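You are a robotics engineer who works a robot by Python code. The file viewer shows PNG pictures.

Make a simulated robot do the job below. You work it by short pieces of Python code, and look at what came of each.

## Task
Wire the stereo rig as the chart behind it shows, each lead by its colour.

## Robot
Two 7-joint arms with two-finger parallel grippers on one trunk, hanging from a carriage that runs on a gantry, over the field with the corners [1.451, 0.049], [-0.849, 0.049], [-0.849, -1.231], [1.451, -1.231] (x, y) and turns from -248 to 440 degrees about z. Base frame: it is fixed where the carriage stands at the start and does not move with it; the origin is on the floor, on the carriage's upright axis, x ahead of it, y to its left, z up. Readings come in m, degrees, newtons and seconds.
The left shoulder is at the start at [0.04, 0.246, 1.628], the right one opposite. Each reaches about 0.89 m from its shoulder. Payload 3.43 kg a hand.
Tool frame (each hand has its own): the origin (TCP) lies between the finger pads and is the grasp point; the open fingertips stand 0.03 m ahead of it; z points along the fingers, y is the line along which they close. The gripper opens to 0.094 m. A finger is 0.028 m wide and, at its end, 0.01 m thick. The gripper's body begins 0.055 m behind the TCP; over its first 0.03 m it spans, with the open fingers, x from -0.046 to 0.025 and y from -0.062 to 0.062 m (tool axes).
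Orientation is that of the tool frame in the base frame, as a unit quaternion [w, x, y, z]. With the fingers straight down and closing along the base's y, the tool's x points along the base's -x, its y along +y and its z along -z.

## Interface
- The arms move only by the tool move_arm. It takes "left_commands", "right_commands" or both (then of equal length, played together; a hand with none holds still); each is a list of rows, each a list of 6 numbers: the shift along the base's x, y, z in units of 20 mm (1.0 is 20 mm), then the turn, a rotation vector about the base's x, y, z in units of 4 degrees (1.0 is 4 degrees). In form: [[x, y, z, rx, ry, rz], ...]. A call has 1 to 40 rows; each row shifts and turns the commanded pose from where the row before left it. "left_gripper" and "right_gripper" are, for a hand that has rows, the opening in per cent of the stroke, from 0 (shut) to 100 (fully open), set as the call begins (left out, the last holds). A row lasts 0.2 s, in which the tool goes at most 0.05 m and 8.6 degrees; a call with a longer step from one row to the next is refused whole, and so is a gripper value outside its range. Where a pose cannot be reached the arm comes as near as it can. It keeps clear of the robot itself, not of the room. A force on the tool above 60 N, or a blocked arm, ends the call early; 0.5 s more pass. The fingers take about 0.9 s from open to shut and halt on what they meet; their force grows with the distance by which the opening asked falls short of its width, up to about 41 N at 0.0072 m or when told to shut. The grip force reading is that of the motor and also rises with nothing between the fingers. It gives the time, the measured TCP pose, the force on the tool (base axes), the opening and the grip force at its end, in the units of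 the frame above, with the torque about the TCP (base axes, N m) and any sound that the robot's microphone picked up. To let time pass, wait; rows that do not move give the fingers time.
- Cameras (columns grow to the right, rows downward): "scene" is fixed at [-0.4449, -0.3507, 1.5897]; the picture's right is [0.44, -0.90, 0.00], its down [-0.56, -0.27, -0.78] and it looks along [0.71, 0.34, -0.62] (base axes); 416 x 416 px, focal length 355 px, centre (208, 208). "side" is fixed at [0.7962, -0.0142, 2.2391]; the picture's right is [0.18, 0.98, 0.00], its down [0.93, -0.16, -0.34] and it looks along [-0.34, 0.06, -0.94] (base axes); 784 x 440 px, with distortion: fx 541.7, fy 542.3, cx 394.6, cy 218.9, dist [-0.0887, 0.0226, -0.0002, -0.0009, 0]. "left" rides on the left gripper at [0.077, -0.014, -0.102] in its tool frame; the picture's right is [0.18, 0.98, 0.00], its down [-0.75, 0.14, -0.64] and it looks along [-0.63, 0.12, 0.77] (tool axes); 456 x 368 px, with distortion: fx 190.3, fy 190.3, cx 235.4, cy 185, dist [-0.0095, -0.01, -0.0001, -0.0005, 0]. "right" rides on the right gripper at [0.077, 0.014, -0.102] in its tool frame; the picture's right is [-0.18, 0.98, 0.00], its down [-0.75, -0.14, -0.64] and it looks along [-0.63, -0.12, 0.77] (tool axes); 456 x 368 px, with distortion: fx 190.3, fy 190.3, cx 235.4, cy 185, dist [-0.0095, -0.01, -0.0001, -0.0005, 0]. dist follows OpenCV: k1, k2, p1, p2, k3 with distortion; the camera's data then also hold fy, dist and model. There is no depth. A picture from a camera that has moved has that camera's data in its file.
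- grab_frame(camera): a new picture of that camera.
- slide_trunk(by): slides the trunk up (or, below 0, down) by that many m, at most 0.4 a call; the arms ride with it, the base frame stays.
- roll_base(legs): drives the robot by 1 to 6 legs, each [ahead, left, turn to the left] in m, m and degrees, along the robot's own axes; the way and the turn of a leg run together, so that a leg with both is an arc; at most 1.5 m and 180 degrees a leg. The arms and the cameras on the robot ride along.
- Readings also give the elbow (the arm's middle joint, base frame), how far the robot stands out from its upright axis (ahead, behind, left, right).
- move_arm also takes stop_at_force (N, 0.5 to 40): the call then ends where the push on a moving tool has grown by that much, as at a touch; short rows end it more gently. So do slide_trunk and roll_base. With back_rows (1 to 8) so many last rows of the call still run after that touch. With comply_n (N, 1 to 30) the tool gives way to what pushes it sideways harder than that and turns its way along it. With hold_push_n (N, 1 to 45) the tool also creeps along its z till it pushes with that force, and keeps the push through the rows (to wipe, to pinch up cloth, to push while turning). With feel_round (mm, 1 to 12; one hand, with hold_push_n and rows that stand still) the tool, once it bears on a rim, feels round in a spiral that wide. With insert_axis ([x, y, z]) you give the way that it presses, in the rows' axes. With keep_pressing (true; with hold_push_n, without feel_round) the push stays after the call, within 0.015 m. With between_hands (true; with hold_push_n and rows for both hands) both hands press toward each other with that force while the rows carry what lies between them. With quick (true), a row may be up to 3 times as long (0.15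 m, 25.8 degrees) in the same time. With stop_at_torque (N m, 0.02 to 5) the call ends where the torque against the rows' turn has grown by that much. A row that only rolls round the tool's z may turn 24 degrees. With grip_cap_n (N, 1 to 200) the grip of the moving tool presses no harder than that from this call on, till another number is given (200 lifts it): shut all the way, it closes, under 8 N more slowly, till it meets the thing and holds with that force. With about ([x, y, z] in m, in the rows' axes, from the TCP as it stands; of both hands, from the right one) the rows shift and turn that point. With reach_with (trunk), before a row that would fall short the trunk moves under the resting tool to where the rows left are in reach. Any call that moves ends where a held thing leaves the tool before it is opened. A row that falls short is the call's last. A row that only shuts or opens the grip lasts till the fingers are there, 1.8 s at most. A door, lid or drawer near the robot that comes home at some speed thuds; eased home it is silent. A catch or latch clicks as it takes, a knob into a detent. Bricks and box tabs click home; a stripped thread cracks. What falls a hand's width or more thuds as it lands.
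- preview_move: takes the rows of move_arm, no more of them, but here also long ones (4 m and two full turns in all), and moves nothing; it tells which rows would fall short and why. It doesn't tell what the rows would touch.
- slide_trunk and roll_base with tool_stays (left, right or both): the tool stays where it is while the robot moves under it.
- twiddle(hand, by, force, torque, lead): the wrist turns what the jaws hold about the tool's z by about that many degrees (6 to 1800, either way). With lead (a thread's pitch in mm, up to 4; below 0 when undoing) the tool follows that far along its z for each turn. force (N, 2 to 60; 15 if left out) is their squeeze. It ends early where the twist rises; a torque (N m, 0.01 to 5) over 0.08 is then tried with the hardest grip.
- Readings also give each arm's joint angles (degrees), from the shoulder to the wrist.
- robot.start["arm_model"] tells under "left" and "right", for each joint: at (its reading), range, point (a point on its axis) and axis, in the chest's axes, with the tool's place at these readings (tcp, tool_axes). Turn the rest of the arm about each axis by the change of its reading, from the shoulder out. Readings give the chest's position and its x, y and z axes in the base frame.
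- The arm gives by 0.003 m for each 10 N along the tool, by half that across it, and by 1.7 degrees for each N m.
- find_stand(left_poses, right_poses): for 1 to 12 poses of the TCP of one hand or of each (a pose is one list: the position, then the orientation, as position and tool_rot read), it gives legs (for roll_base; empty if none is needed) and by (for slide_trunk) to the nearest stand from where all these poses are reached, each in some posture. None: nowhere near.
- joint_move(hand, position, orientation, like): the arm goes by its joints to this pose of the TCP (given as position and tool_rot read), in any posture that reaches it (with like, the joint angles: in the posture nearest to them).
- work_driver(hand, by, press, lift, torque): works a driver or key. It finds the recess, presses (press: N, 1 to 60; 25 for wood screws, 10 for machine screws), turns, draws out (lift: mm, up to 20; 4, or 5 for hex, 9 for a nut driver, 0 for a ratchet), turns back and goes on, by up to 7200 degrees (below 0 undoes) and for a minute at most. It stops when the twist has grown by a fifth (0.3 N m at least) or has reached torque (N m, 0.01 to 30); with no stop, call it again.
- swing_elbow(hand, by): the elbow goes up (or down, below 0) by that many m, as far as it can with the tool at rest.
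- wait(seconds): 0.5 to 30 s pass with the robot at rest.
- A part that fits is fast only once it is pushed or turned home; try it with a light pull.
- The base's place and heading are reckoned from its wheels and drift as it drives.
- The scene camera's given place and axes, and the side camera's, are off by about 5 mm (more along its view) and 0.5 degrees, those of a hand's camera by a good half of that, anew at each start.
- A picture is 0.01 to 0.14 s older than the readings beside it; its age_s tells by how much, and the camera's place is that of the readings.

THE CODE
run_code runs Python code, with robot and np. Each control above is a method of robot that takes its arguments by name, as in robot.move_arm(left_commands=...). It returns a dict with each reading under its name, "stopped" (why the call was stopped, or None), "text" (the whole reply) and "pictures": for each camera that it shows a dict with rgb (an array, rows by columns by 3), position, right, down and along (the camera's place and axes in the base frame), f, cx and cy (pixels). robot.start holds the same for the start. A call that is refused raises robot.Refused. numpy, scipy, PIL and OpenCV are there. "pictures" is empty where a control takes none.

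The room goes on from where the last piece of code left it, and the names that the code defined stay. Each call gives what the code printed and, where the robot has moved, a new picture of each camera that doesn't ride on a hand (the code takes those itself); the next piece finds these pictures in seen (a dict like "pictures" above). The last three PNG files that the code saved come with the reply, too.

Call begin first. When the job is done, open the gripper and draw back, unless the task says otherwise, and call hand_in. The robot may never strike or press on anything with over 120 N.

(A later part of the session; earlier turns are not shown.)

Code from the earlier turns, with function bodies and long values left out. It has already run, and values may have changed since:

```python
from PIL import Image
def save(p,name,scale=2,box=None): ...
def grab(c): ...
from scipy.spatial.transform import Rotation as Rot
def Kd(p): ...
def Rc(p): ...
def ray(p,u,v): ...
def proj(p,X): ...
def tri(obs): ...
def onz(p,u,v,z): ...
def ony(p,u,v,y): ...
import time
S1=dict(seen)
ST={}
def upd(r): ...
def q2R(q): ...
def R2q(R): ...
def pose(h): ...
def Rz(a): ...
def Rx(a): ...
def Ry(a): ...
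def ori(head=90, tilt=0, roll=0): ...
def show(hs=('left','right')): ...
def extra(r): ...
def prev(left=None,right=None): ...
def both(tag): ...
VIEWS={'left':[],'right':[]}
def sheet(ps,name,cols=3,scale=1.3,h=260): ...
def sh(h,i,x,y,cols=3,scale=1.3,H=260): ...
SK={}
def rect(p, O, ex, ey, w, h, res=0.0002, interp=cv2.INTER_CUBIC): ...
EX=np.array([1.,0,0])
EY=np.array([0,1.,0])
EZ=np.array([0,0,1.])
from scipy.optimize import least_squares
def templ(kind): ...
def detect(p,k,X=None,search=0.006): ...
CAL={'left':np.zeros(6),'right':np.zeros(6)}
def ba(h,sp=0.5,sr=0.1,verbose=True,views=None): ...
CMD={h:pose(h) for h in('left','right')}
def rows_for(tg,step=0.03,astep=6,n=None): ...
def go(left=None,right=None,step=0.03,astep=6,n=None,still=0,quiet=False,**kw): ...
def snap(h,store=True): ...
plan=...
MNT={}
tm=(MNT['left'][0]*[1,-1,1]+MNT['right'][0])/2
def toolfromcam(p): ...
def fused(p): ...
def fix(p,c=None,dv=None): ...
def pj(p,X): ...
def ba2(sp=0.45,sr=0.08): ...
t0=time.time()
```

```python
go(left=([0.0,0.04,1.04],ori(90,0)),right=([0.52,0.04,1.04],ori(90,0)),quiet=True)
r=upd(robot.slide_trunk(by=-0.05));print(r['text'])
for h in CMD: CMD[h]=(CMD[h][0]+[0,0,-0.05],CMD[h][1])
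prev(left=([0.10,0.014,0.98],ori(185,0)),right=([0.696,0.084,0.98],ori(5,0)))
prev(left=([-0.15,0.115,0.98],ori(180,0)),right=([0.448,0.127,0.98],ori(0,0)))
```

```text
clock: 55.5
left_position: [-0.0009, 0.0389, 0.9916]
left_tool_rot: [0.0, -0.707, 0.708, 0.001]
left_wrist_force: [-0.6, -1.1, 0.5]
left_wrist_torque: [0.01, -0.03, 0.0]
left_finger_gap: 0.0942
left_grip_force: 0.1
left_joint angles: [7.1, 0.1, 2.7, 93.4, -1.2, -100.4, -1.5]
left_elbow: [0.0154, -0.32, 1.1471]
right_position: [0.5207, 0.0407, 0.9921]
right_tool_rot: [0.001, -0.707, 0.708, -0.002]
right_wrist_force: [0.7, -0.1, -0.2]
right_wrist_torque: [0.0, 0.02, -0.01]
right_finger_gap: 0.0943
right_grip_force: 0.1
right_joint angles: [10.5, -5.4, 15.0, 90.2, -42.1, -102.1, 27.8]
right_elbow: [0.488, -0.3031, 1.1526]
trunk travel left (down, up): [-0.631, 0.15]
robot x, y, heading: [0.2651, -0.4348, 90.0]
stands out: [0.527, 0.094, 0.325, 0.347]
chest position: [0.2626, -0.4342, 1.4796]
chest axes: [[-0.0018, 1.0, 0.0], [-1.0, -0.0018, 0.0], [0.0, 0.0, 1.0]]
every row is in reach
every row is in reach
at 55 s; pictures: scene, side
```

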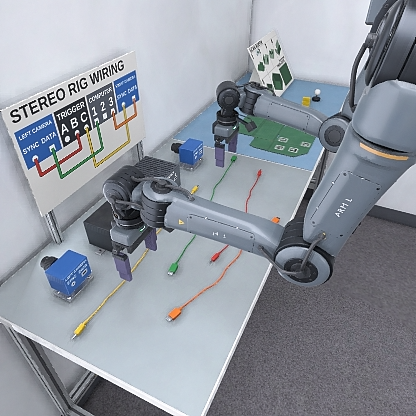

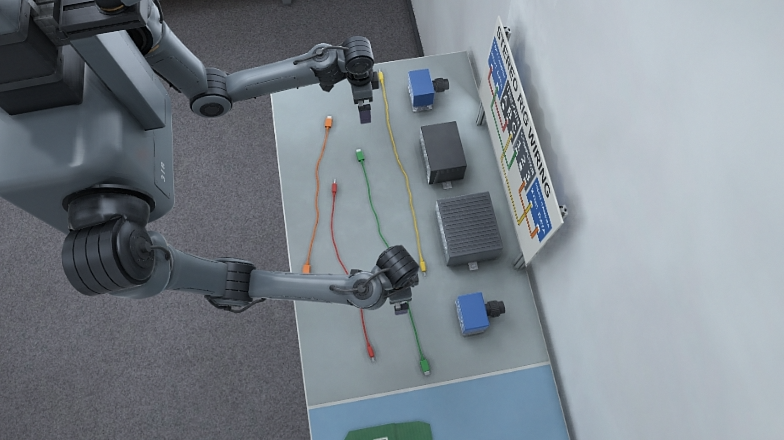

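```python
go(left=([0.06,0.014,0.96],ori(185,0)),right=([0.74,0.084,0.96],ori(5,0)),still=2)
A1={h:fix(snap(h,False)) for h in CMD}
go(left=([0.11,0.014,0.93],ori(185,0)),right=([0.686,0.084,0.93],ori(5,0)),still=2)
A2={h:fix(snap(h,False)) for h in CMD}
def grid(im,res,step=0.01):
    im=im.copy();H,W=im.shape[:2];s=step/res
    for i in range(-30,31):
        x=int(round(W//2+i*s));y=int(round(H//2+i*s));c=(255,0,255) if i==0 else (0,0,0)
        if 0<=x<W: im[::4,x]=c
        if 0<=y<H: im[y,::4]=c
    return im
PL={'g1':[0.1003,0.014],'g2':[0.6964,0.0838]}
ims=[[grid(rect(A[h],PL[k]+[0.871],EX,EY,0.09,0.06,0.0002),0.0002) for A in(A1,A2)] for h,k in(('left','g1'),('right','g2'))]
save(np.vstack([np.hstack(r) for r in ims]),'a.png',1.5)
sheet([A1['left'],A2['left'],A1['right'],A2['right']],'b.png',2,1.8)
```

```text
> left_mean force: [-0.29, -0.1, 0.07]
  > right_mean force: [-0.03, 0.0, -0.26]
  > left joints allow a turn about the tool's z of: [330.0, -130.0]
  > right joints allow a turn about the tool's z of: [260.0, -330.0]
left [0.0597 0.0156 0.9618] head -174.5 z [-0.004 -0.002 -1.   ] F [-0.2, 0.2, 1.0] T [0.01, 0.01, 0.02] gap 0.0942 gf 0.0 J [6.4, 3.3, -18.2, 90.4, 42.7, -97.5, 70.6]
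right [0.7381 0.0845 0.9622] head 5.0 z [ 0.  0. -1.] F [-0.1, -0.1, -0.5] T [0.02, 0.04, -0.01] gap 0.0943 gf 0.1 J [22.1, 10.6, 24.5, 65.5, -5.3, -89.9, 63.8]
  > left_mean force: [0.22, 0.09, -0.03]
  > right_mean force: [0.26, 0.13, -0.39]
  > left joints allow a turn about the tool's z of: [360.0, -80.0]
  > right joints allow a turn about the tool's z of: [250.0, -360.0]
left [0.1103 0.0148 0.9295] head -174.6 z [-0.004 -0.002 -1.   ] F [0.0, -0.4, 0.3] T [-0.02, 0.02, -0.03] gap 0.0942 gf 0.1 J [7.3, -2.0, -20.9, 83.1, 43.1, -90.9, 73.1]
right [0.6855 0.0856 0.9311] head 5.0 z [ 0.  0. -1.] F [0.1, -0.6, -0.3] T [-0.04, 0.0, 0.0] gap 0.0943 gf 0.0 J [19.9, 7.4, 19.4, 65.4, -2.4, -86.7, 66.8]
at 61 s; pictures: scene, side, a.png, b.png
```

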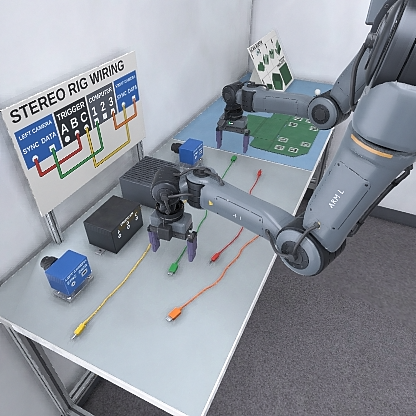

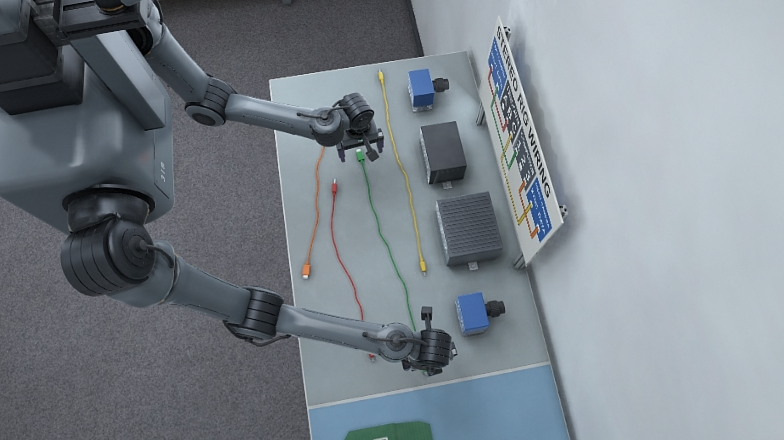

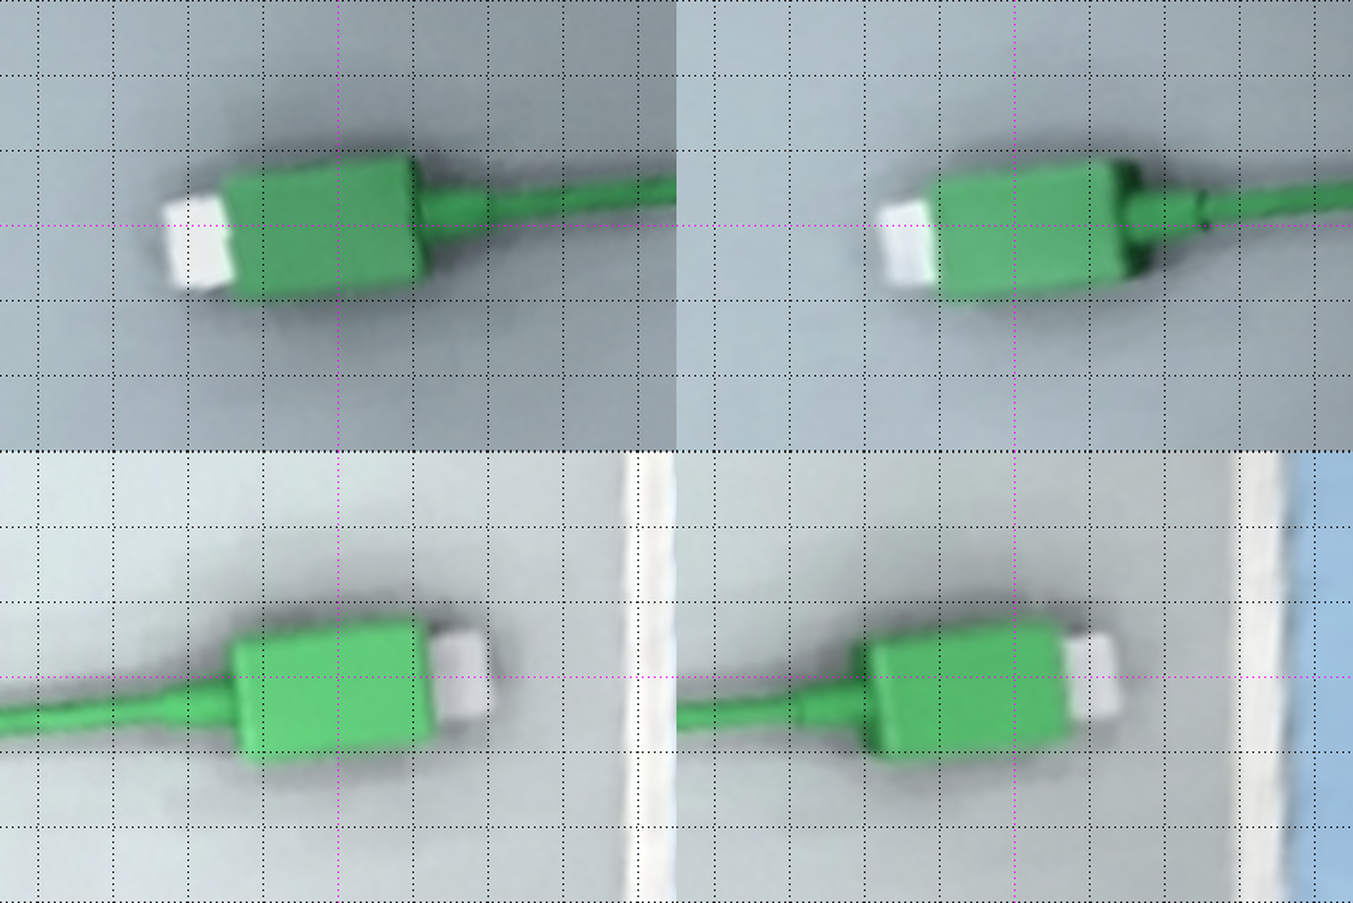

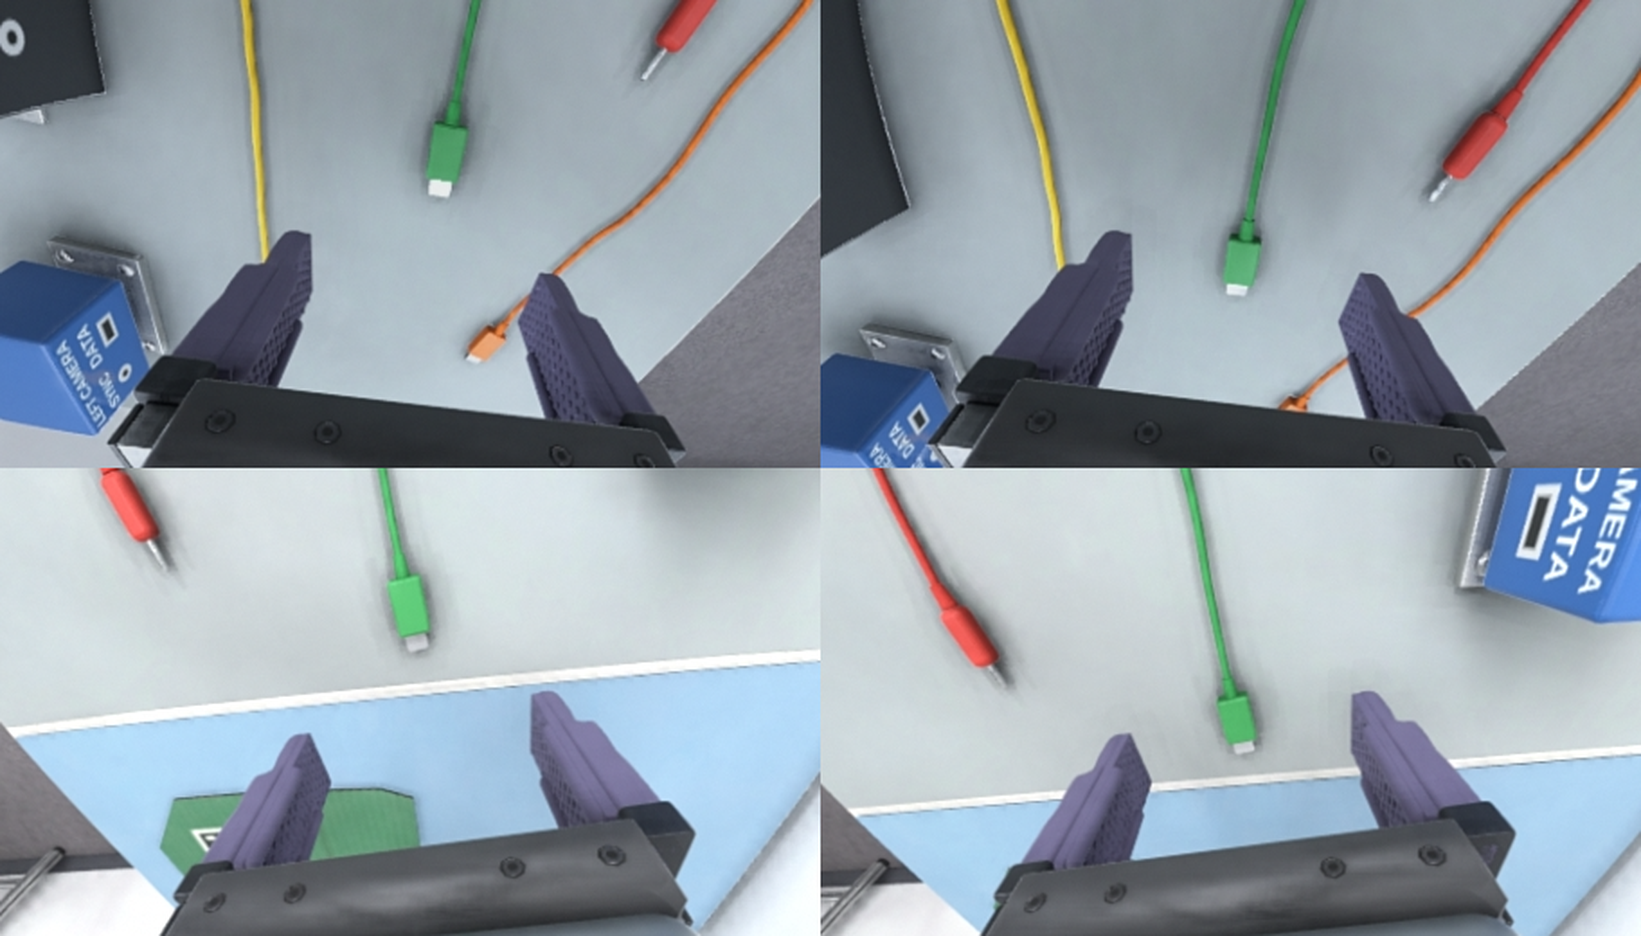

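```python
go(left=([0.098,0.0135,0.905],ori(187,0)),right=([0.697,0.082,0.905],ori(6,0)),left_gripper=50,right_gripper=50,still=3)
A3={h:fix(snap(h,False)) for h in CMD}
TZ={}
for h in('left','right'):
    p0=CMD[h][0].copy();R0=CMD[h][1]
    r=go(**{h:(p0-[0,0,0.035],None)},step=0.001,stop_at_force=3)
    r=upd(robot.wait(seconds=0.5));extra(r);show([h]);TZ[h]=pose(h)[0][2]
    go(**{h:(p0,R0)},still=2)
```

```text
> left_mean force: [-0.11, 0.28, -0.06]
  > right_mean force: [-0.06, 0.0, -0.19]
  > left joints allow a turn about the tool's z of: [360.0, -50.0]
  > right joints allow a turn about the tool's z of: [250.0, -360.0]
left [0.0978 0.0125 0.9043] head -173.0 z [ 0.002 -0.004 -1.   ] F [1.1, 0.0, 0.2] T [-0.02, -0.03, -0.02] gap 0.0472 gf 0.0 J [6.4, -4.7, -15.5, 79.3, 41.4, -86.0, 71.5]
right [0.6956 0.0846 0.9056] head 6.0 z [-0.002 -0.002 -1.   ] F [-0.3, -0.4, -0.3] T [-0.02, 0.01, 0.02] gap 0.0462 gf 0.1 J [21.2, 8.5, 20.1, 59.0, -3.0, -81.9, 65.3]
resync left [-1.6  0.8 10.3] 0.26
STOPPED stopped in row 29 (left hand): the force on the tool changed by as much as was asked; the commanded pose now lies on the row's line, as far along as the tool got
  > left joints allow a turn about the tool's z of: [360.0, -20.0]
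  > stopped in row 29 (left hand): the force on the tool changed by as much as was asked; the commanded pose now lies on the row's line, as far along as the tool got
left [0.0964 0.0143 0.8803] head -173.0 z [ 0.002 -0.004 -1.   ] F [-0.7, 0.0, 0.2] T [0.01, 0.01, 0.0] gap 0.0474 gf 0.1 J [6.8, -7.3, -11.3, 74.4, 38.7, -80.8, 70.8]
  > left_mean force: [0.17, -0.57, 0.33]
  > right_mean force: [0.24, -0.26, -0.24]
left [0.0963 0.0144 0.8803] head -173.0 z [ 0.002 -0.004 -1.   ] F [0.6, 0.5, 0.5] T [-0.03, 0.0, 0.0] gap 0.0474 gf 0.1 J [6.9, -7.4, -11.3, 74.4, 38.7, -80.8, 70.8]
  > left_mean force: [0.07, -0.57, 0.02]
  > right_mean force: [0.17, 0.55, -0.22]
  > left joints allow a turn about the tool's z of: [360.0, -40.0]
left [0.0982 0.0115 0.9053] head -173.0 z [-0.002  0.004 -1.   ] F [0.8, -0.4, -0.3] T [-0.02, -0.01, -0.01] gap 0.0475 gf 0.0 J [6.2, -4.6, -16.0, 79.8, 42.3, -85.6, 71.2]
resync right [-1.4  0.2  9.6] 0.17
STOPPED stopped in row 29 (right hand): the force on the tool changed by as much as was asked; the commanded pose now lies on the row's line, as far along as the tool got
  > right joints allow a turn about the tool's z of: [250.0, -360.0]
  > stopped in row 29 (right hand): the force on the tool changed by as much as was asked; the commanded pose now lies on the row's line, as far along as the tool got
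right [0.6956 0.0822 0.8796] head 6.0 z [-0.002 -0.002 -1.   ] F [-1.3, -0.5, 0.8] T [0.03, -0.03, 0.02] gap 0.0462 gf 0.1 J [22.6, 9.0, 19.7, 52.6, -2.5, -77.0, 65.0]
  > left_mean force: [-0.04, -0.02, -0.17]
  > right_mean force: [-0.2, -0.17, 0.43]
right [0.695  0.0848 0.88  ] head 6.0 z [-0.002 -0.002 -1.   ] F [0.2, 0.3, -0.5] T [0.01, -0.02, 0.0] gap 0.0462 gf 0.1 J [22.7, 9.1, 19.6, 52.4, -2.5, -76.9, 65.0]
  > left_mean force: [0.27, -0.18, -0.28]
  > right_mean force: [-0.03, -0.84, 0.33]
  > right joints allow a turn about the tool's z of: [250.0, -360.0]
right [0.6957 0.0825 0.9048] head 6.0 z [-0.002 -0.002 -1.   ] F [-0.5, -0.4, 0.4] T [0.02, 0.0, 0.02] gap 0.0462 gf 0.0 J [21.0, 8.4, 20.3, 58.9, -2.6, -81.6, 64.7]
at 77 s; pictures: scene, side
```

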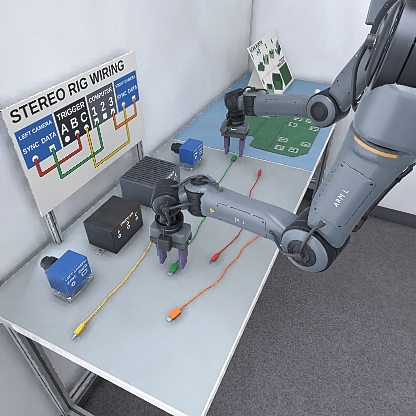

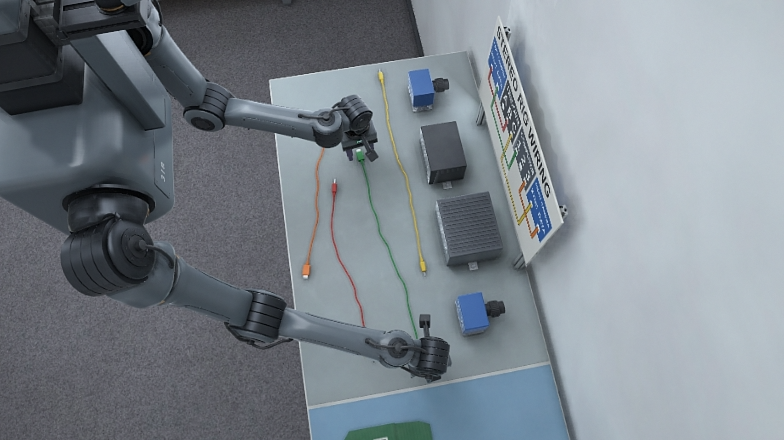

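```python
ZT=0.850
PV={h:1.0 for h in CMD}   # variance of my commanded-pose estimate, in units of a reading's variance
CMD['left']=(CMD['left'][0]+np.array([0.0008,-0.0012,0])*1,CMD['left'][1])
def go(left=None,right=None,step=0.03,astep=6,n=None,still=0,quiet=False,free=True,**kw):
    tg={h:v for h,v in(('left',left),('right',right)) if v is not None}
    a=rows_for(tg,step,astep,n)
    for k in a: a[k]=a[k]+[[0]*6]*still
    r=upd(robot.move_arm(**a,**kw))
    for h,(p,R) in tg.items():
        p0,R0=CMD[h]
        p=p0 if p is None else np.array(p,float);R=R0 if R is None else R
        mp,mR=pose(h)
        err=np.linalg.norm(mp-p);ae=np.degrees(Rot.from_matrix(mR@R.T).magnitude())
        if r['stopped'] and "on the row's line" in r['stopped'] and np.linalg.norm(p-p0)>1e-4 and np.allclose(R,R0,atol=1e-3):
            d=(p-p0)/np.linalg.norm(p-p0);CMD[h]=(p0+d*((mp-p0)@d),R);PV[h]=max(PV[h],0.3)
        elif r['stopped'] or err>0.008 or ae>3 or 'hold_push_n' in kw or 'comply_n' in kw:
            print('resync',h,(mp-p)*1e3,round(ae,2));CMD[h]=(mp,mR);PV[h]=1.0
        else:
            CMD[h]=(p,R)
            if free and np.linalg.norm(p-p0)>0.005:
                K=PV[h]/(PV[h]+1);PV[h]=PV[h]*(1-K)+0.005
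                CMD[h]=(p+K*(mp-p),Rot.from_rotvec(K*Rot.from_matrix(mR@R.T).as_rotvec()).as_matrix()@R)
    if r['stopped']: print('STOPPED',r['stopped'])
    if not quiet or r['stopped']: extra(r); show(tg.keys())
    return r
def extra(r):
    keys=set(robot.start.keys())
    for l in r['text'].split('\n'):
        if l.split(':')[0] not in keys and 'joints allow' not in l and not l.startswith('stopped in'): print('  >',l)
CMD['left']=(CMD['left'][0]-np.array([0.0008,-0.0012,0]),CMD['left'][1])
ims=[[grid(rect(A[h],PL[k]+[0.859],EX,EY,0.07,0.05,0.0002),0.0002) for A in(A1,A2,A3)] for h,k in(('left','g1'),('right','g2'))]
save(np.vstack([np.hstack(r) for r in ims]),'a.png',1.7)
# side-on views of the flat plug and round plug from earlier pictures
ims=[]
for i in(0,2,3,6,10):
    p=fix(VIEWS['right'][i]);ims.append(grid(rect(p,[0.697,0.0825,0.8545],[np.cos(.105),np.sin(.105),0],EZ,0.07,0.05),0.0002))
for i in(0,1,3,4,6):
    p=fix(VIEWS['left'][i]);ims.append(grid(rect(p,[-0.155,0.115,0.856],EX,EY,0.07,0.05),0.0002))
save(np.vstack([np.hstack(ims[:5]),np.hstack(ims[5:])]),'b.png',1.05)
```

```text
at 77 s; pictures: a.png, b.png
```

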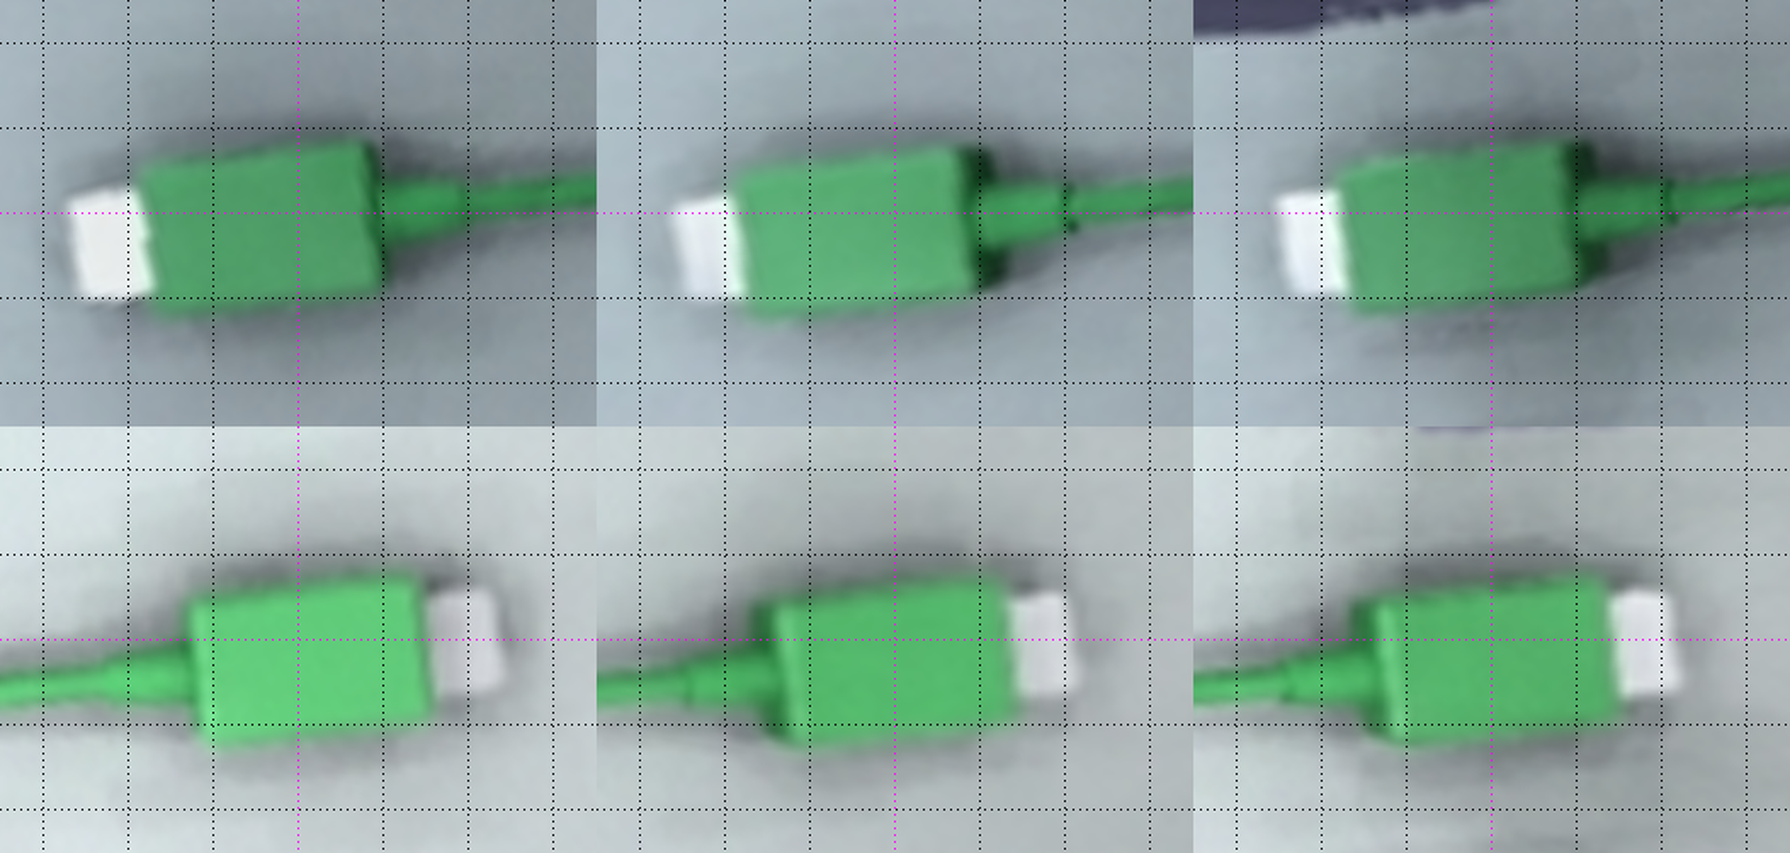

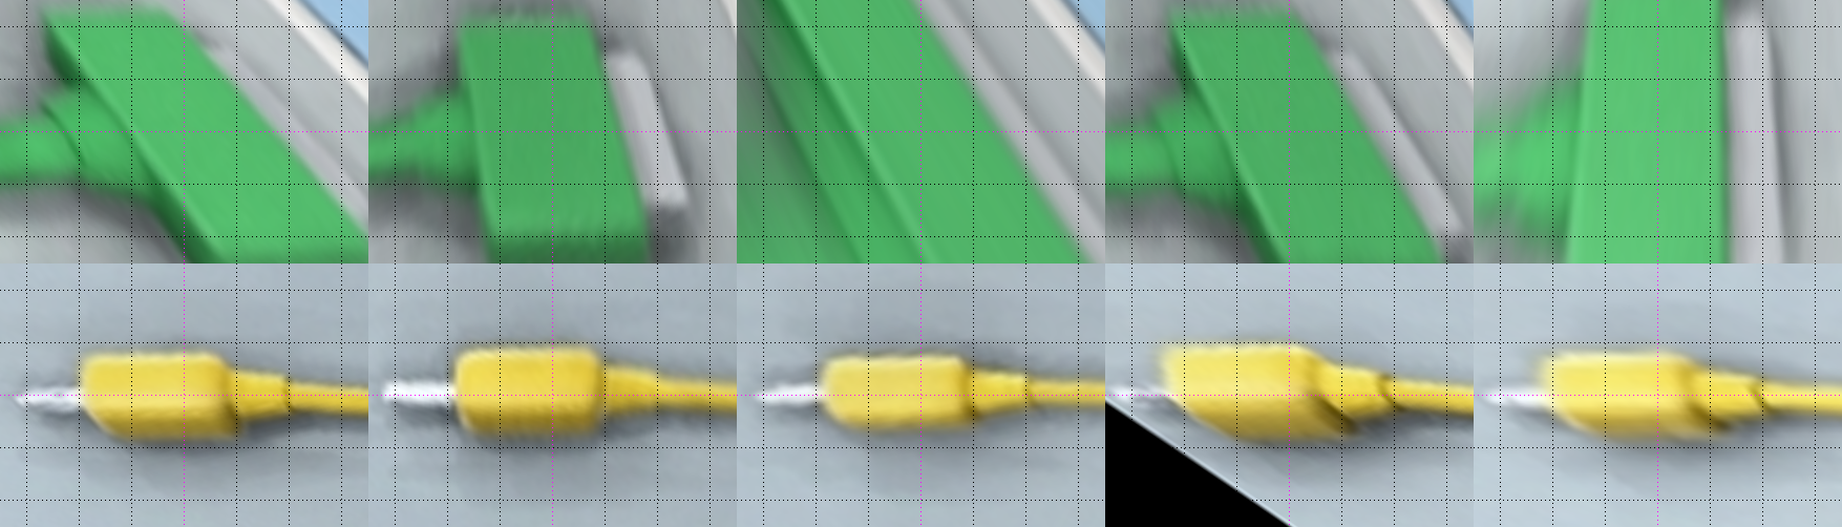

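```python
def hd(a): return np.array([np.cos(np.radians(a)),np.sin(np.radians(a)),0])
def gp(c,a,z=0.8808,back=0.004): return (np.array([c[0],c[1],z])-back*hd(a),ori(a,0))
gl=gp((0.0961,0.0120),186.5);gr=gp((0.6978,0.0813),6.3)
go(left=(gl[0]+[0,0,0.012],gl[1]),right=(gr[0]+[0,0,0.012],gr[1]),left_gripper=36,right_gripper=36,step=0.005,still=3,quiet=True)
go(left=gl,right=gr,step=0.003,still=2)
B0={h:fix(snap(h,False)) for h in CMD}
go(left=gl,right=gr,left_gripper=0,right_gripper=0,still=6)
B1={h:fix(snap(h,False)) for h in CMD}
def crop(p,box=(170,90,300,220),s=4):
    return np.array(Image.fromarray(p['rgb']).crop(box).resize(((box[2]-box[0])*s,(box[3]-box[1])*s),Image.BICUBIC))
save(np.vstack([np.hstack([crop(B[h]) for B in(B0,B1)]) for h in CMD]),'a.png',1)
```

```text
> left_mean force: [0.11, -0.28, -0.09]
  > right_mean force: [0.04, 0.12, 0.52]
left [0.1013 0.0125 0.8813] head -173.5 z [-0.002  0.004 -1.   ] F [0.5, -0.1, -0.1] T [0.01, 0.01, -0.01] gap 0.0335 gf 0.2 J [6.4, -7.4, -12.1, 74.9, 39.3, -80.4, 70.3]
right [0.6939 0.0816 0.8809] head 6.4 z [-0.004 -0.002 -1.   ] F [-0.6, 0.6, -0.1] T [-0.03, 0.01, -0.01] gap 0.0335 gf 0.1 J [22.0, 8.8, 19.7, 53.8, -2.3, -77.5, 64.3]
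  > left_mean force: [0.02, 0.0, 0.19]
  > right_mean force: [-0.16, 0.41, -0.09]
left [0.1014 0.0126 0.8813] head -173.5 z [-0.002  0.004 -1.   ] F [-0.1, 0.6, 0.3] T [-0.01, 0.04, -0.01] gap 0.0165 gf 40.6 J [6.4, -7.4, -12.1, 74.9, 39.3, -80.4, 70.3]
right [0.6932 0.0798 0.8812] head 6.5 z [ 0.004  0.002 -1.   ] F [0.2, -0.7, -0.9] T [0.01, 0.01, 0.0] gap 0.0166 gf 41.4 J [21.5, 8.7, 19.3, 54.5, -2.1, -77.3, 64.5]
at 81 s; pictures: scene, side, a.png
```

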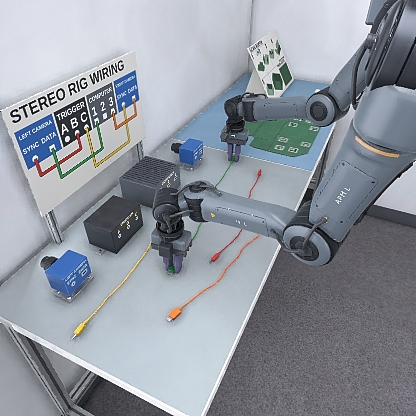

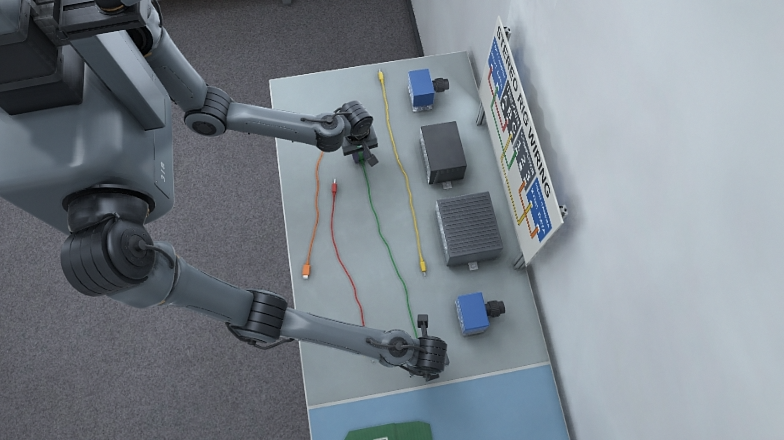

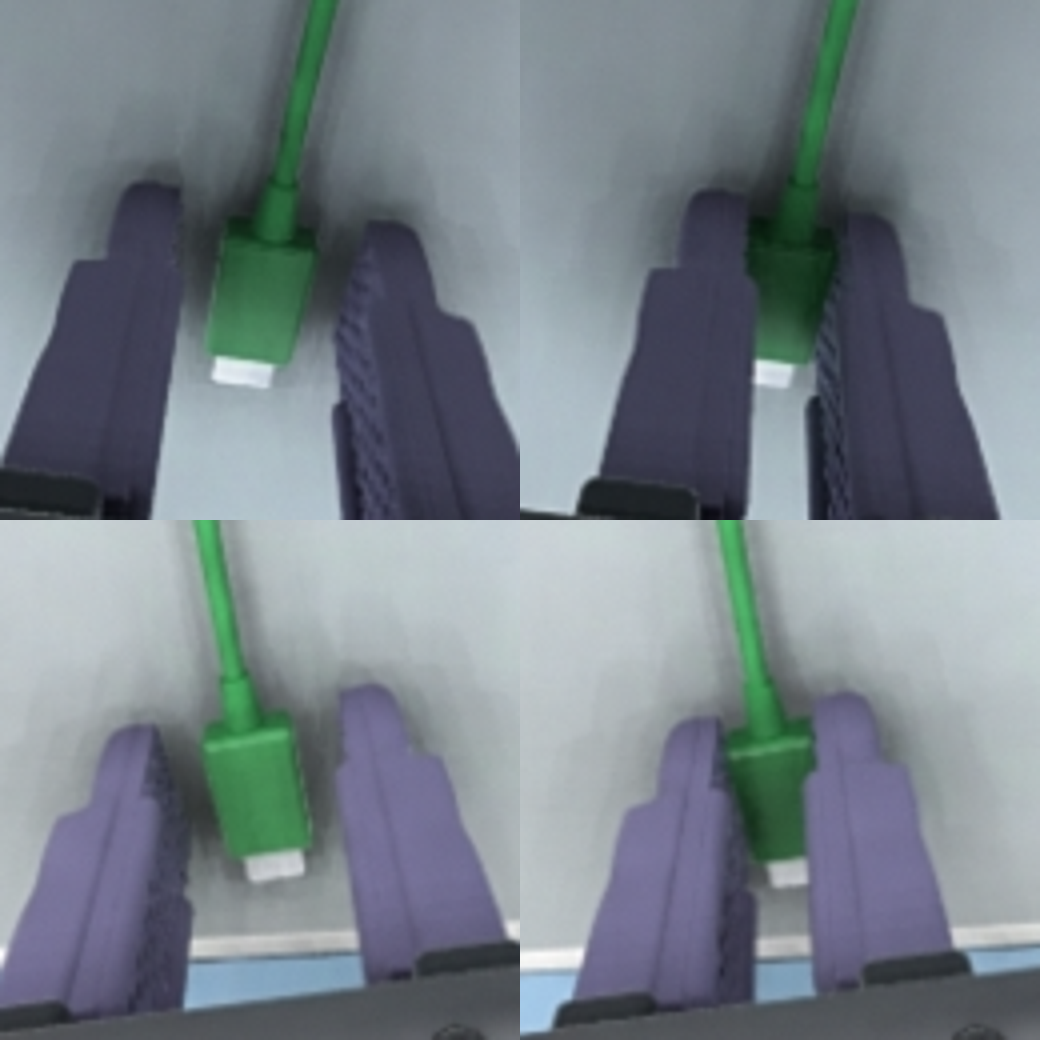

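```python
go(left=(gl[0]+[0.006,0,0.04],None),right=(gr[0]+[-0.006,0,0.04],None),step=0.008,still=2)
go(left=(gl[0]+[0.010,0,0.10],None),right=(gr[0]+[-0.010,0,0.10],None),step=0.012,still=2)
B2={h:fix(snap(h,False)) for h in CMD}
save(np.vstack([np.hstack([crop(B[h]) for B in(B1,B2)]) for h in CMD]),'a.png',1)
def fixed(name='f.png'):
    a=grab('scene');b=grab('side')
    A=np.array(Image.fromarray(a['rgb']).crop((0,80,330,410)).resize((990,990),Image.LANCZOS))
    B=np.array(Image.fromarray(b['rgb']).crop((255,50,555,400)).resize((849,990),Image.LANCZOS))
    save(np.hstack([A,B]),name,1);return a,b
fixed();
```

```text
> left_mean force: [0.08, -0.41, -0.06]
  > right_mean force: [-0.2, 0.11, 0.45]
left [0.1053 0.0109 0.9224] head -173.5 z [-0.002  0.006 -1.   ] F [-0.2, 0.7, -1.2] T [0.03, 0.0, 0.0] gap 0.0165 gf 40.9 J [6.4, -2.8, -19.6, 82.4, 44.6, -89.0, 71.6]
right [0.6878 0.0814 0.921 ] head 6.5 z [ 0.004  0.002 -1.   ] F [0.4, 0.2, 0.5] T [0.02, 0.0, -0.02] gap 0.0166 gf 41.0 J [19.3, 7.4, 19.2, 64.5, -1.6, -84.9, 64.6]
  > left_mean force: [-0.41, -0.45, 0.11]
  > right_mean force: [-0.23, 0.03, 0.01]
left [0.111  0.0125 0.9789] head -173.6 z [ 0.    -0.002 -1.   ] F [-0.1, 0.8, -0.6] T [0.01, -0.01, -0.02] gap 0.0165 gf 41.2 J [9.4, 4.3, -28.1, 91.1, 47.9, -101.2, 76.4]
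right [0.6844 0.0789 0.9794] head 6.5 z [ 0.004  0.002 -1.   ] F [-0.1, 0.2, 0.1] T [0.03, 0.02, -0.01] gap 0.0166 gf 41.4 J [18.0, 6.7, 19.3, 76.0, -1.0, -95.0, 64.2]
at 84 s; pictures: scene, side, a.png, f.png
```

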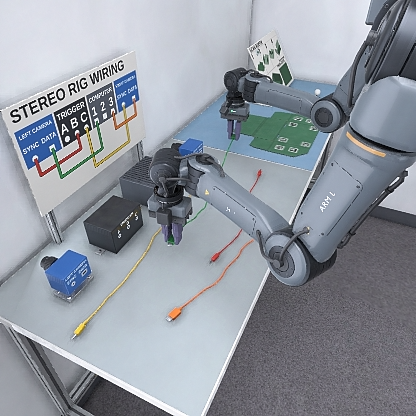

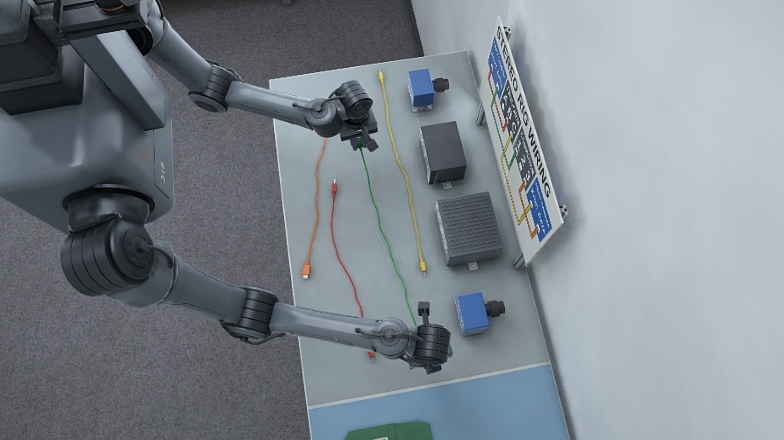

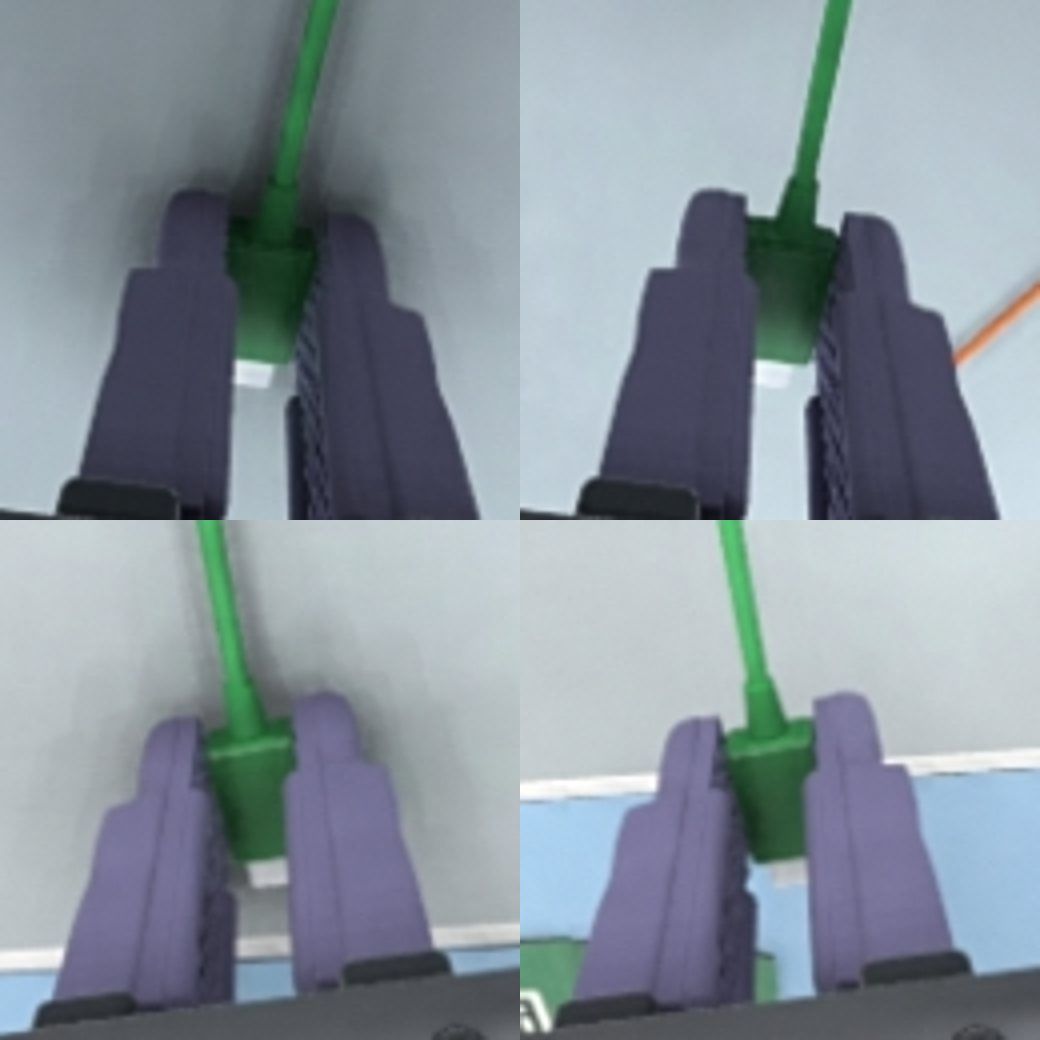

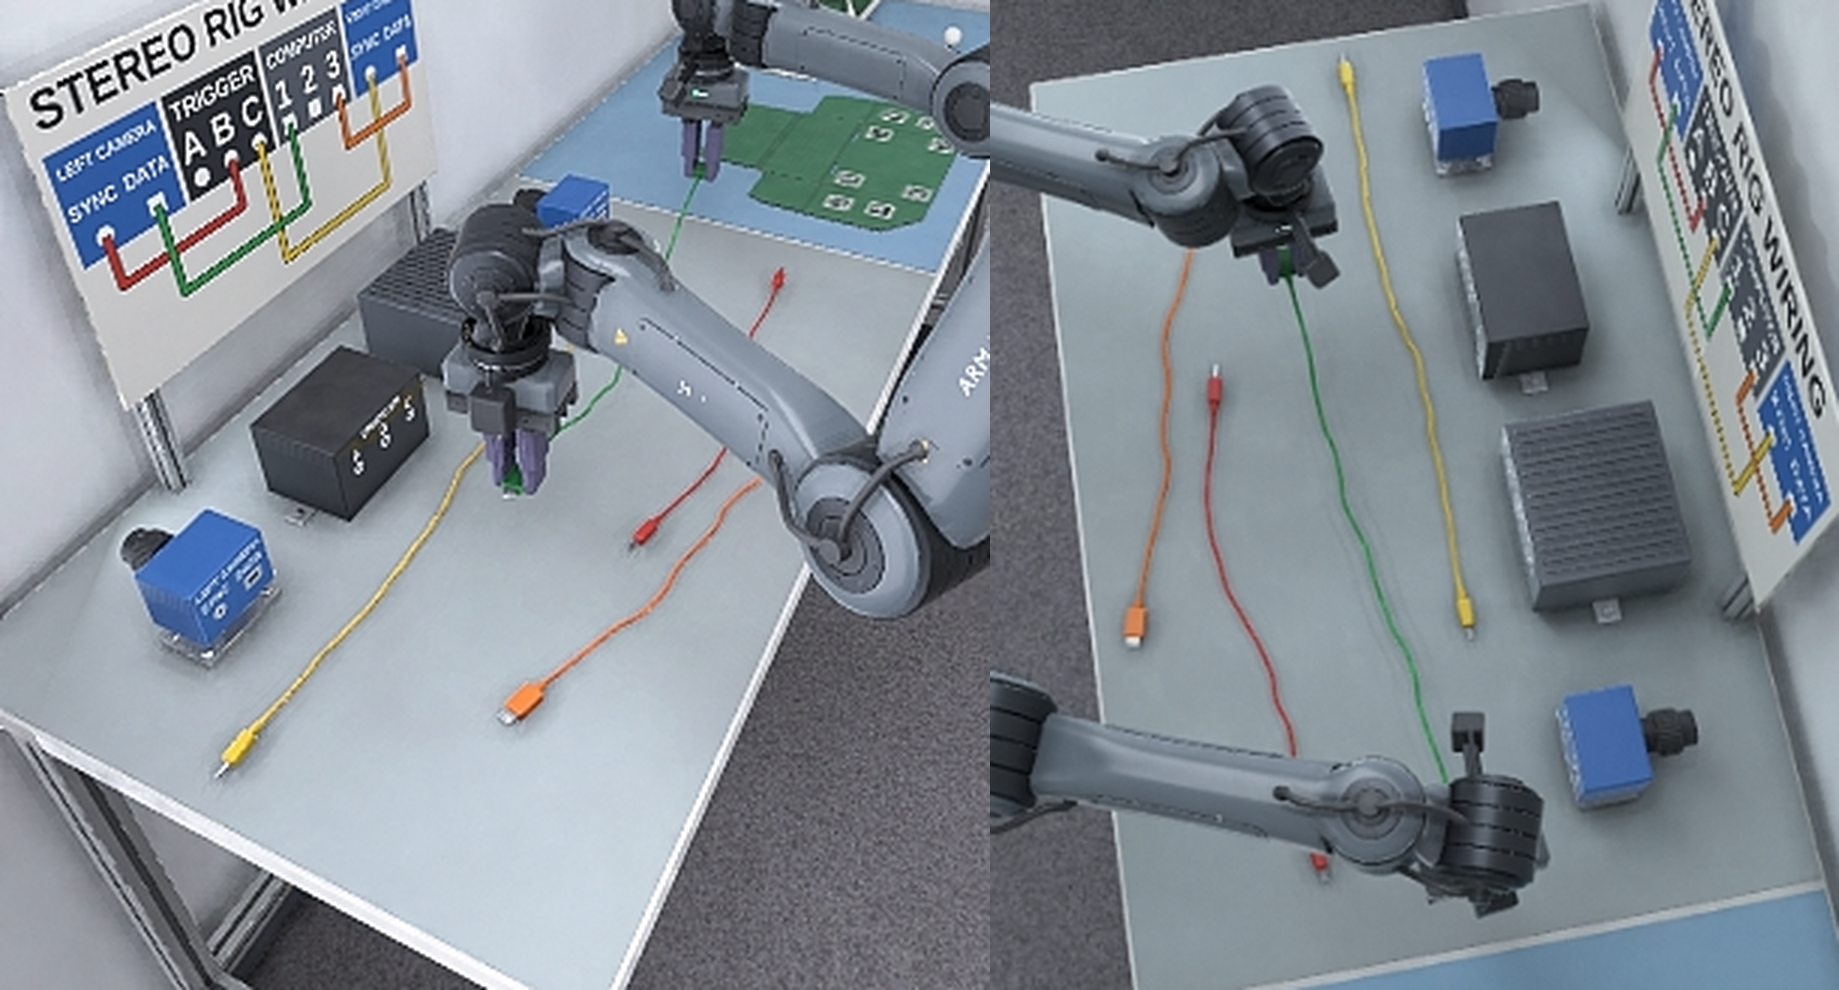

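```python
def tmap(p,z=0.853,name=None):
    im=rect(p,[0.3,0.0,z],EX,EY,1.05,0.52,0.0006)
    im=grid(im,0.0006,0.1)
    if name: save(im,name,1)
    return im
tmap(S1['side'],name='a.png')
prev(left=([-0.07,-0.135,0.98],ori(181,0)),right=([0.505,-0.125,0.98],ori(1,0)))
```

```text
every row is in reach
at 84 s; pictures: scene, side, a.png
```

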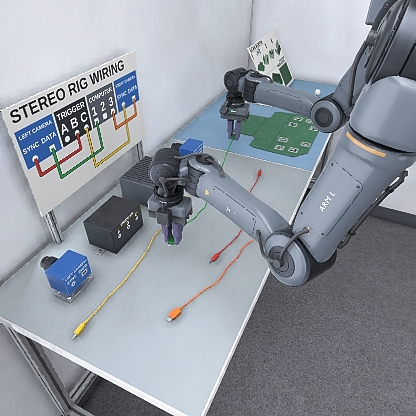

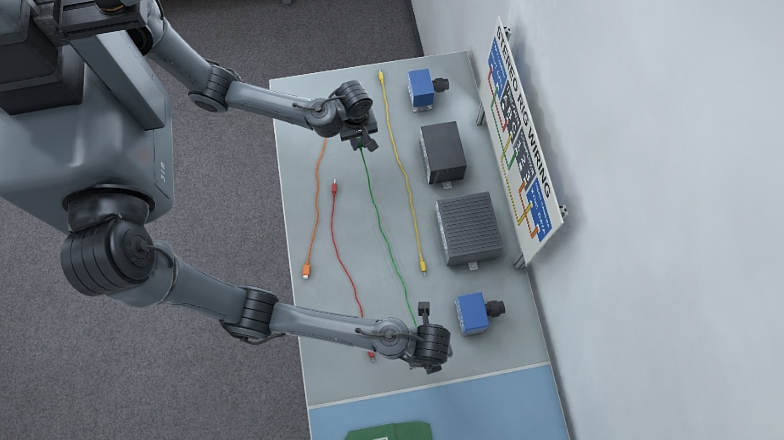

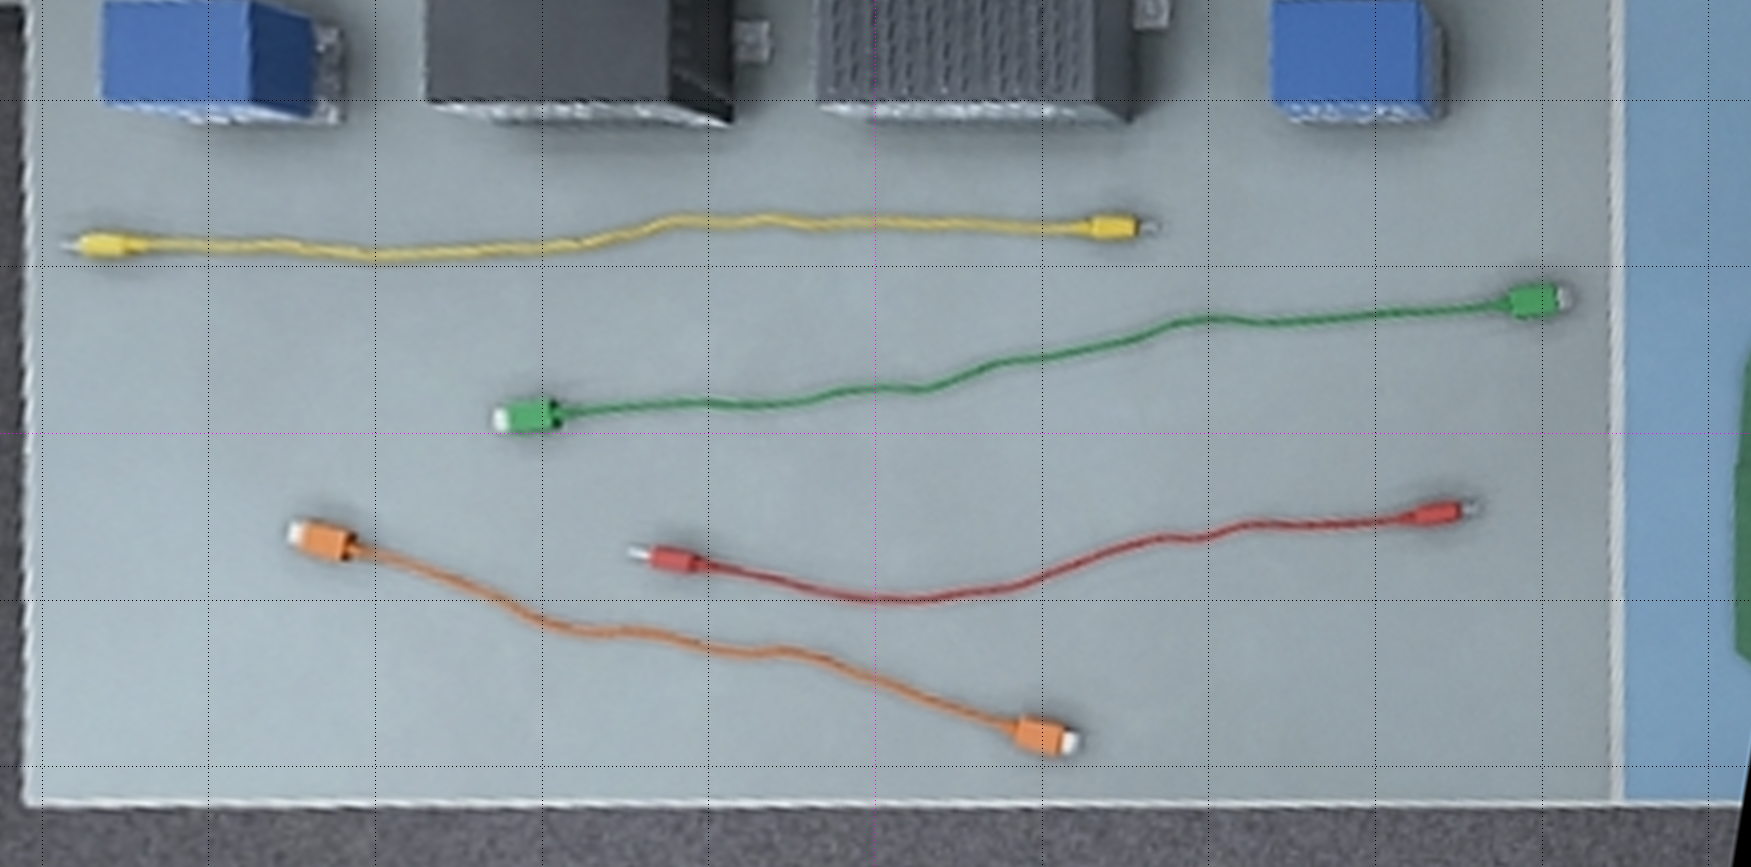

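```python
a=2.5;c=np.array([0.22,-0.133,0]);u=hd(a)
def two(half,z): return dict(left=(c-u*half+[0,0,z],ori(180+a,0)),right=(c+u*half+[0,0,z],ori(a,0)))
go(**two(0.2895,0.98),step=0.015,still=3)
go(**two(0.294,0.92),step=0.01,quiet=True)
go(**two(0.297,0.89),step=0.006,quiet=True)
go(**two(0.297,0.8812),step=0.003,still=2)
go(**two(0.297,0.8812),left_gripper=36,right_gripper=36,still=4,quiet=True)
go(**two(0.297,0.93),step=0.012,still=2)
B3={h:fix(snap(h,False)) for h in CMD}
sheet([B3['left'],B3['right']],'a.png',2,2)
```

```text
> left_mean force: [-0.12, -0.32, 0.15]
  > right_mean force: [-0.29, -0.49, -0.05]
left [-0.0695 -0.1456  0.9803] head -177.3 z [ 0.  0. -1.] F [-0.2, -0.3, -0.3] T [-0.02, -0.03, 0.0] gap 0.0165 gf 41.7 J [-20.8, 8.4, -0.6, 117.6, 49.8, -100.0, 46.9]
right [ 0.5094 -0.12    0.9818] head 2.5 z [-0.004  0.006 -1.   ] F [-0.4, 0.5, -0.2] T [-0.02, -0.02, -0.03] gap 0.0166 gf 41.6 J [-20.5, 0.9, -1.1, 118.7, 4.3, -97.9, 84.7]
  > left_mean force: [-0.15, 0.05, -0.23]
  > right_mean force: [0.44, -0.25, -0.36]
left [-0.0775 -0.1451  0.8806] head -177.7 z [ 0.  0. -1.] F [0.4, -0.3, -0.2] T [0.0, -0.01, 0.0] gap 0.0165 gf 40.8 J [-14.2, -11.1, 16.6, 100.0, 42.3, -80.8, 31.3]
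right [ 0.5168 -0.1208  0.8827] head 2.5 z [ 0.    -0.002 -1.   ] F [-0.4, 0.7, -0.1] T [0.0, -0.02, 0.01] gap 0.0166 gf 41.3 J [-19.0, -0.8, 0.8, 101.8, 4.7, -82.9, 82.0]
  > left_mean force: [0.16, -0.45, 0.12]
  > right_mean force: [-0.4, -0.15, 0.17]
left [-0.0777 -0.145   0.9291] head -177.7 z [ 0.  0. -1.] F [0.2, 0.3, -0.4] T [0.0, -0.01, 0.01] gap 0.0338 gf 0.0 J [-18.2, -1.8, 7.0, 108.8, 48.3, -90.6, 36.7]
right [ 0.5156 -0.1211  0.9303] head 2.5 z [ 0.    -0.002 -1.   ] F [-0.8, 0.3, -0.1] T [0.0, -0.02, -0.04] gap 0.0336 gf 0.1 J [-20.3, 0.2, -0.2, 110.5, 5.7, -90.3, 82.2]
at 97 s; pictures: scene, side, a.png
```

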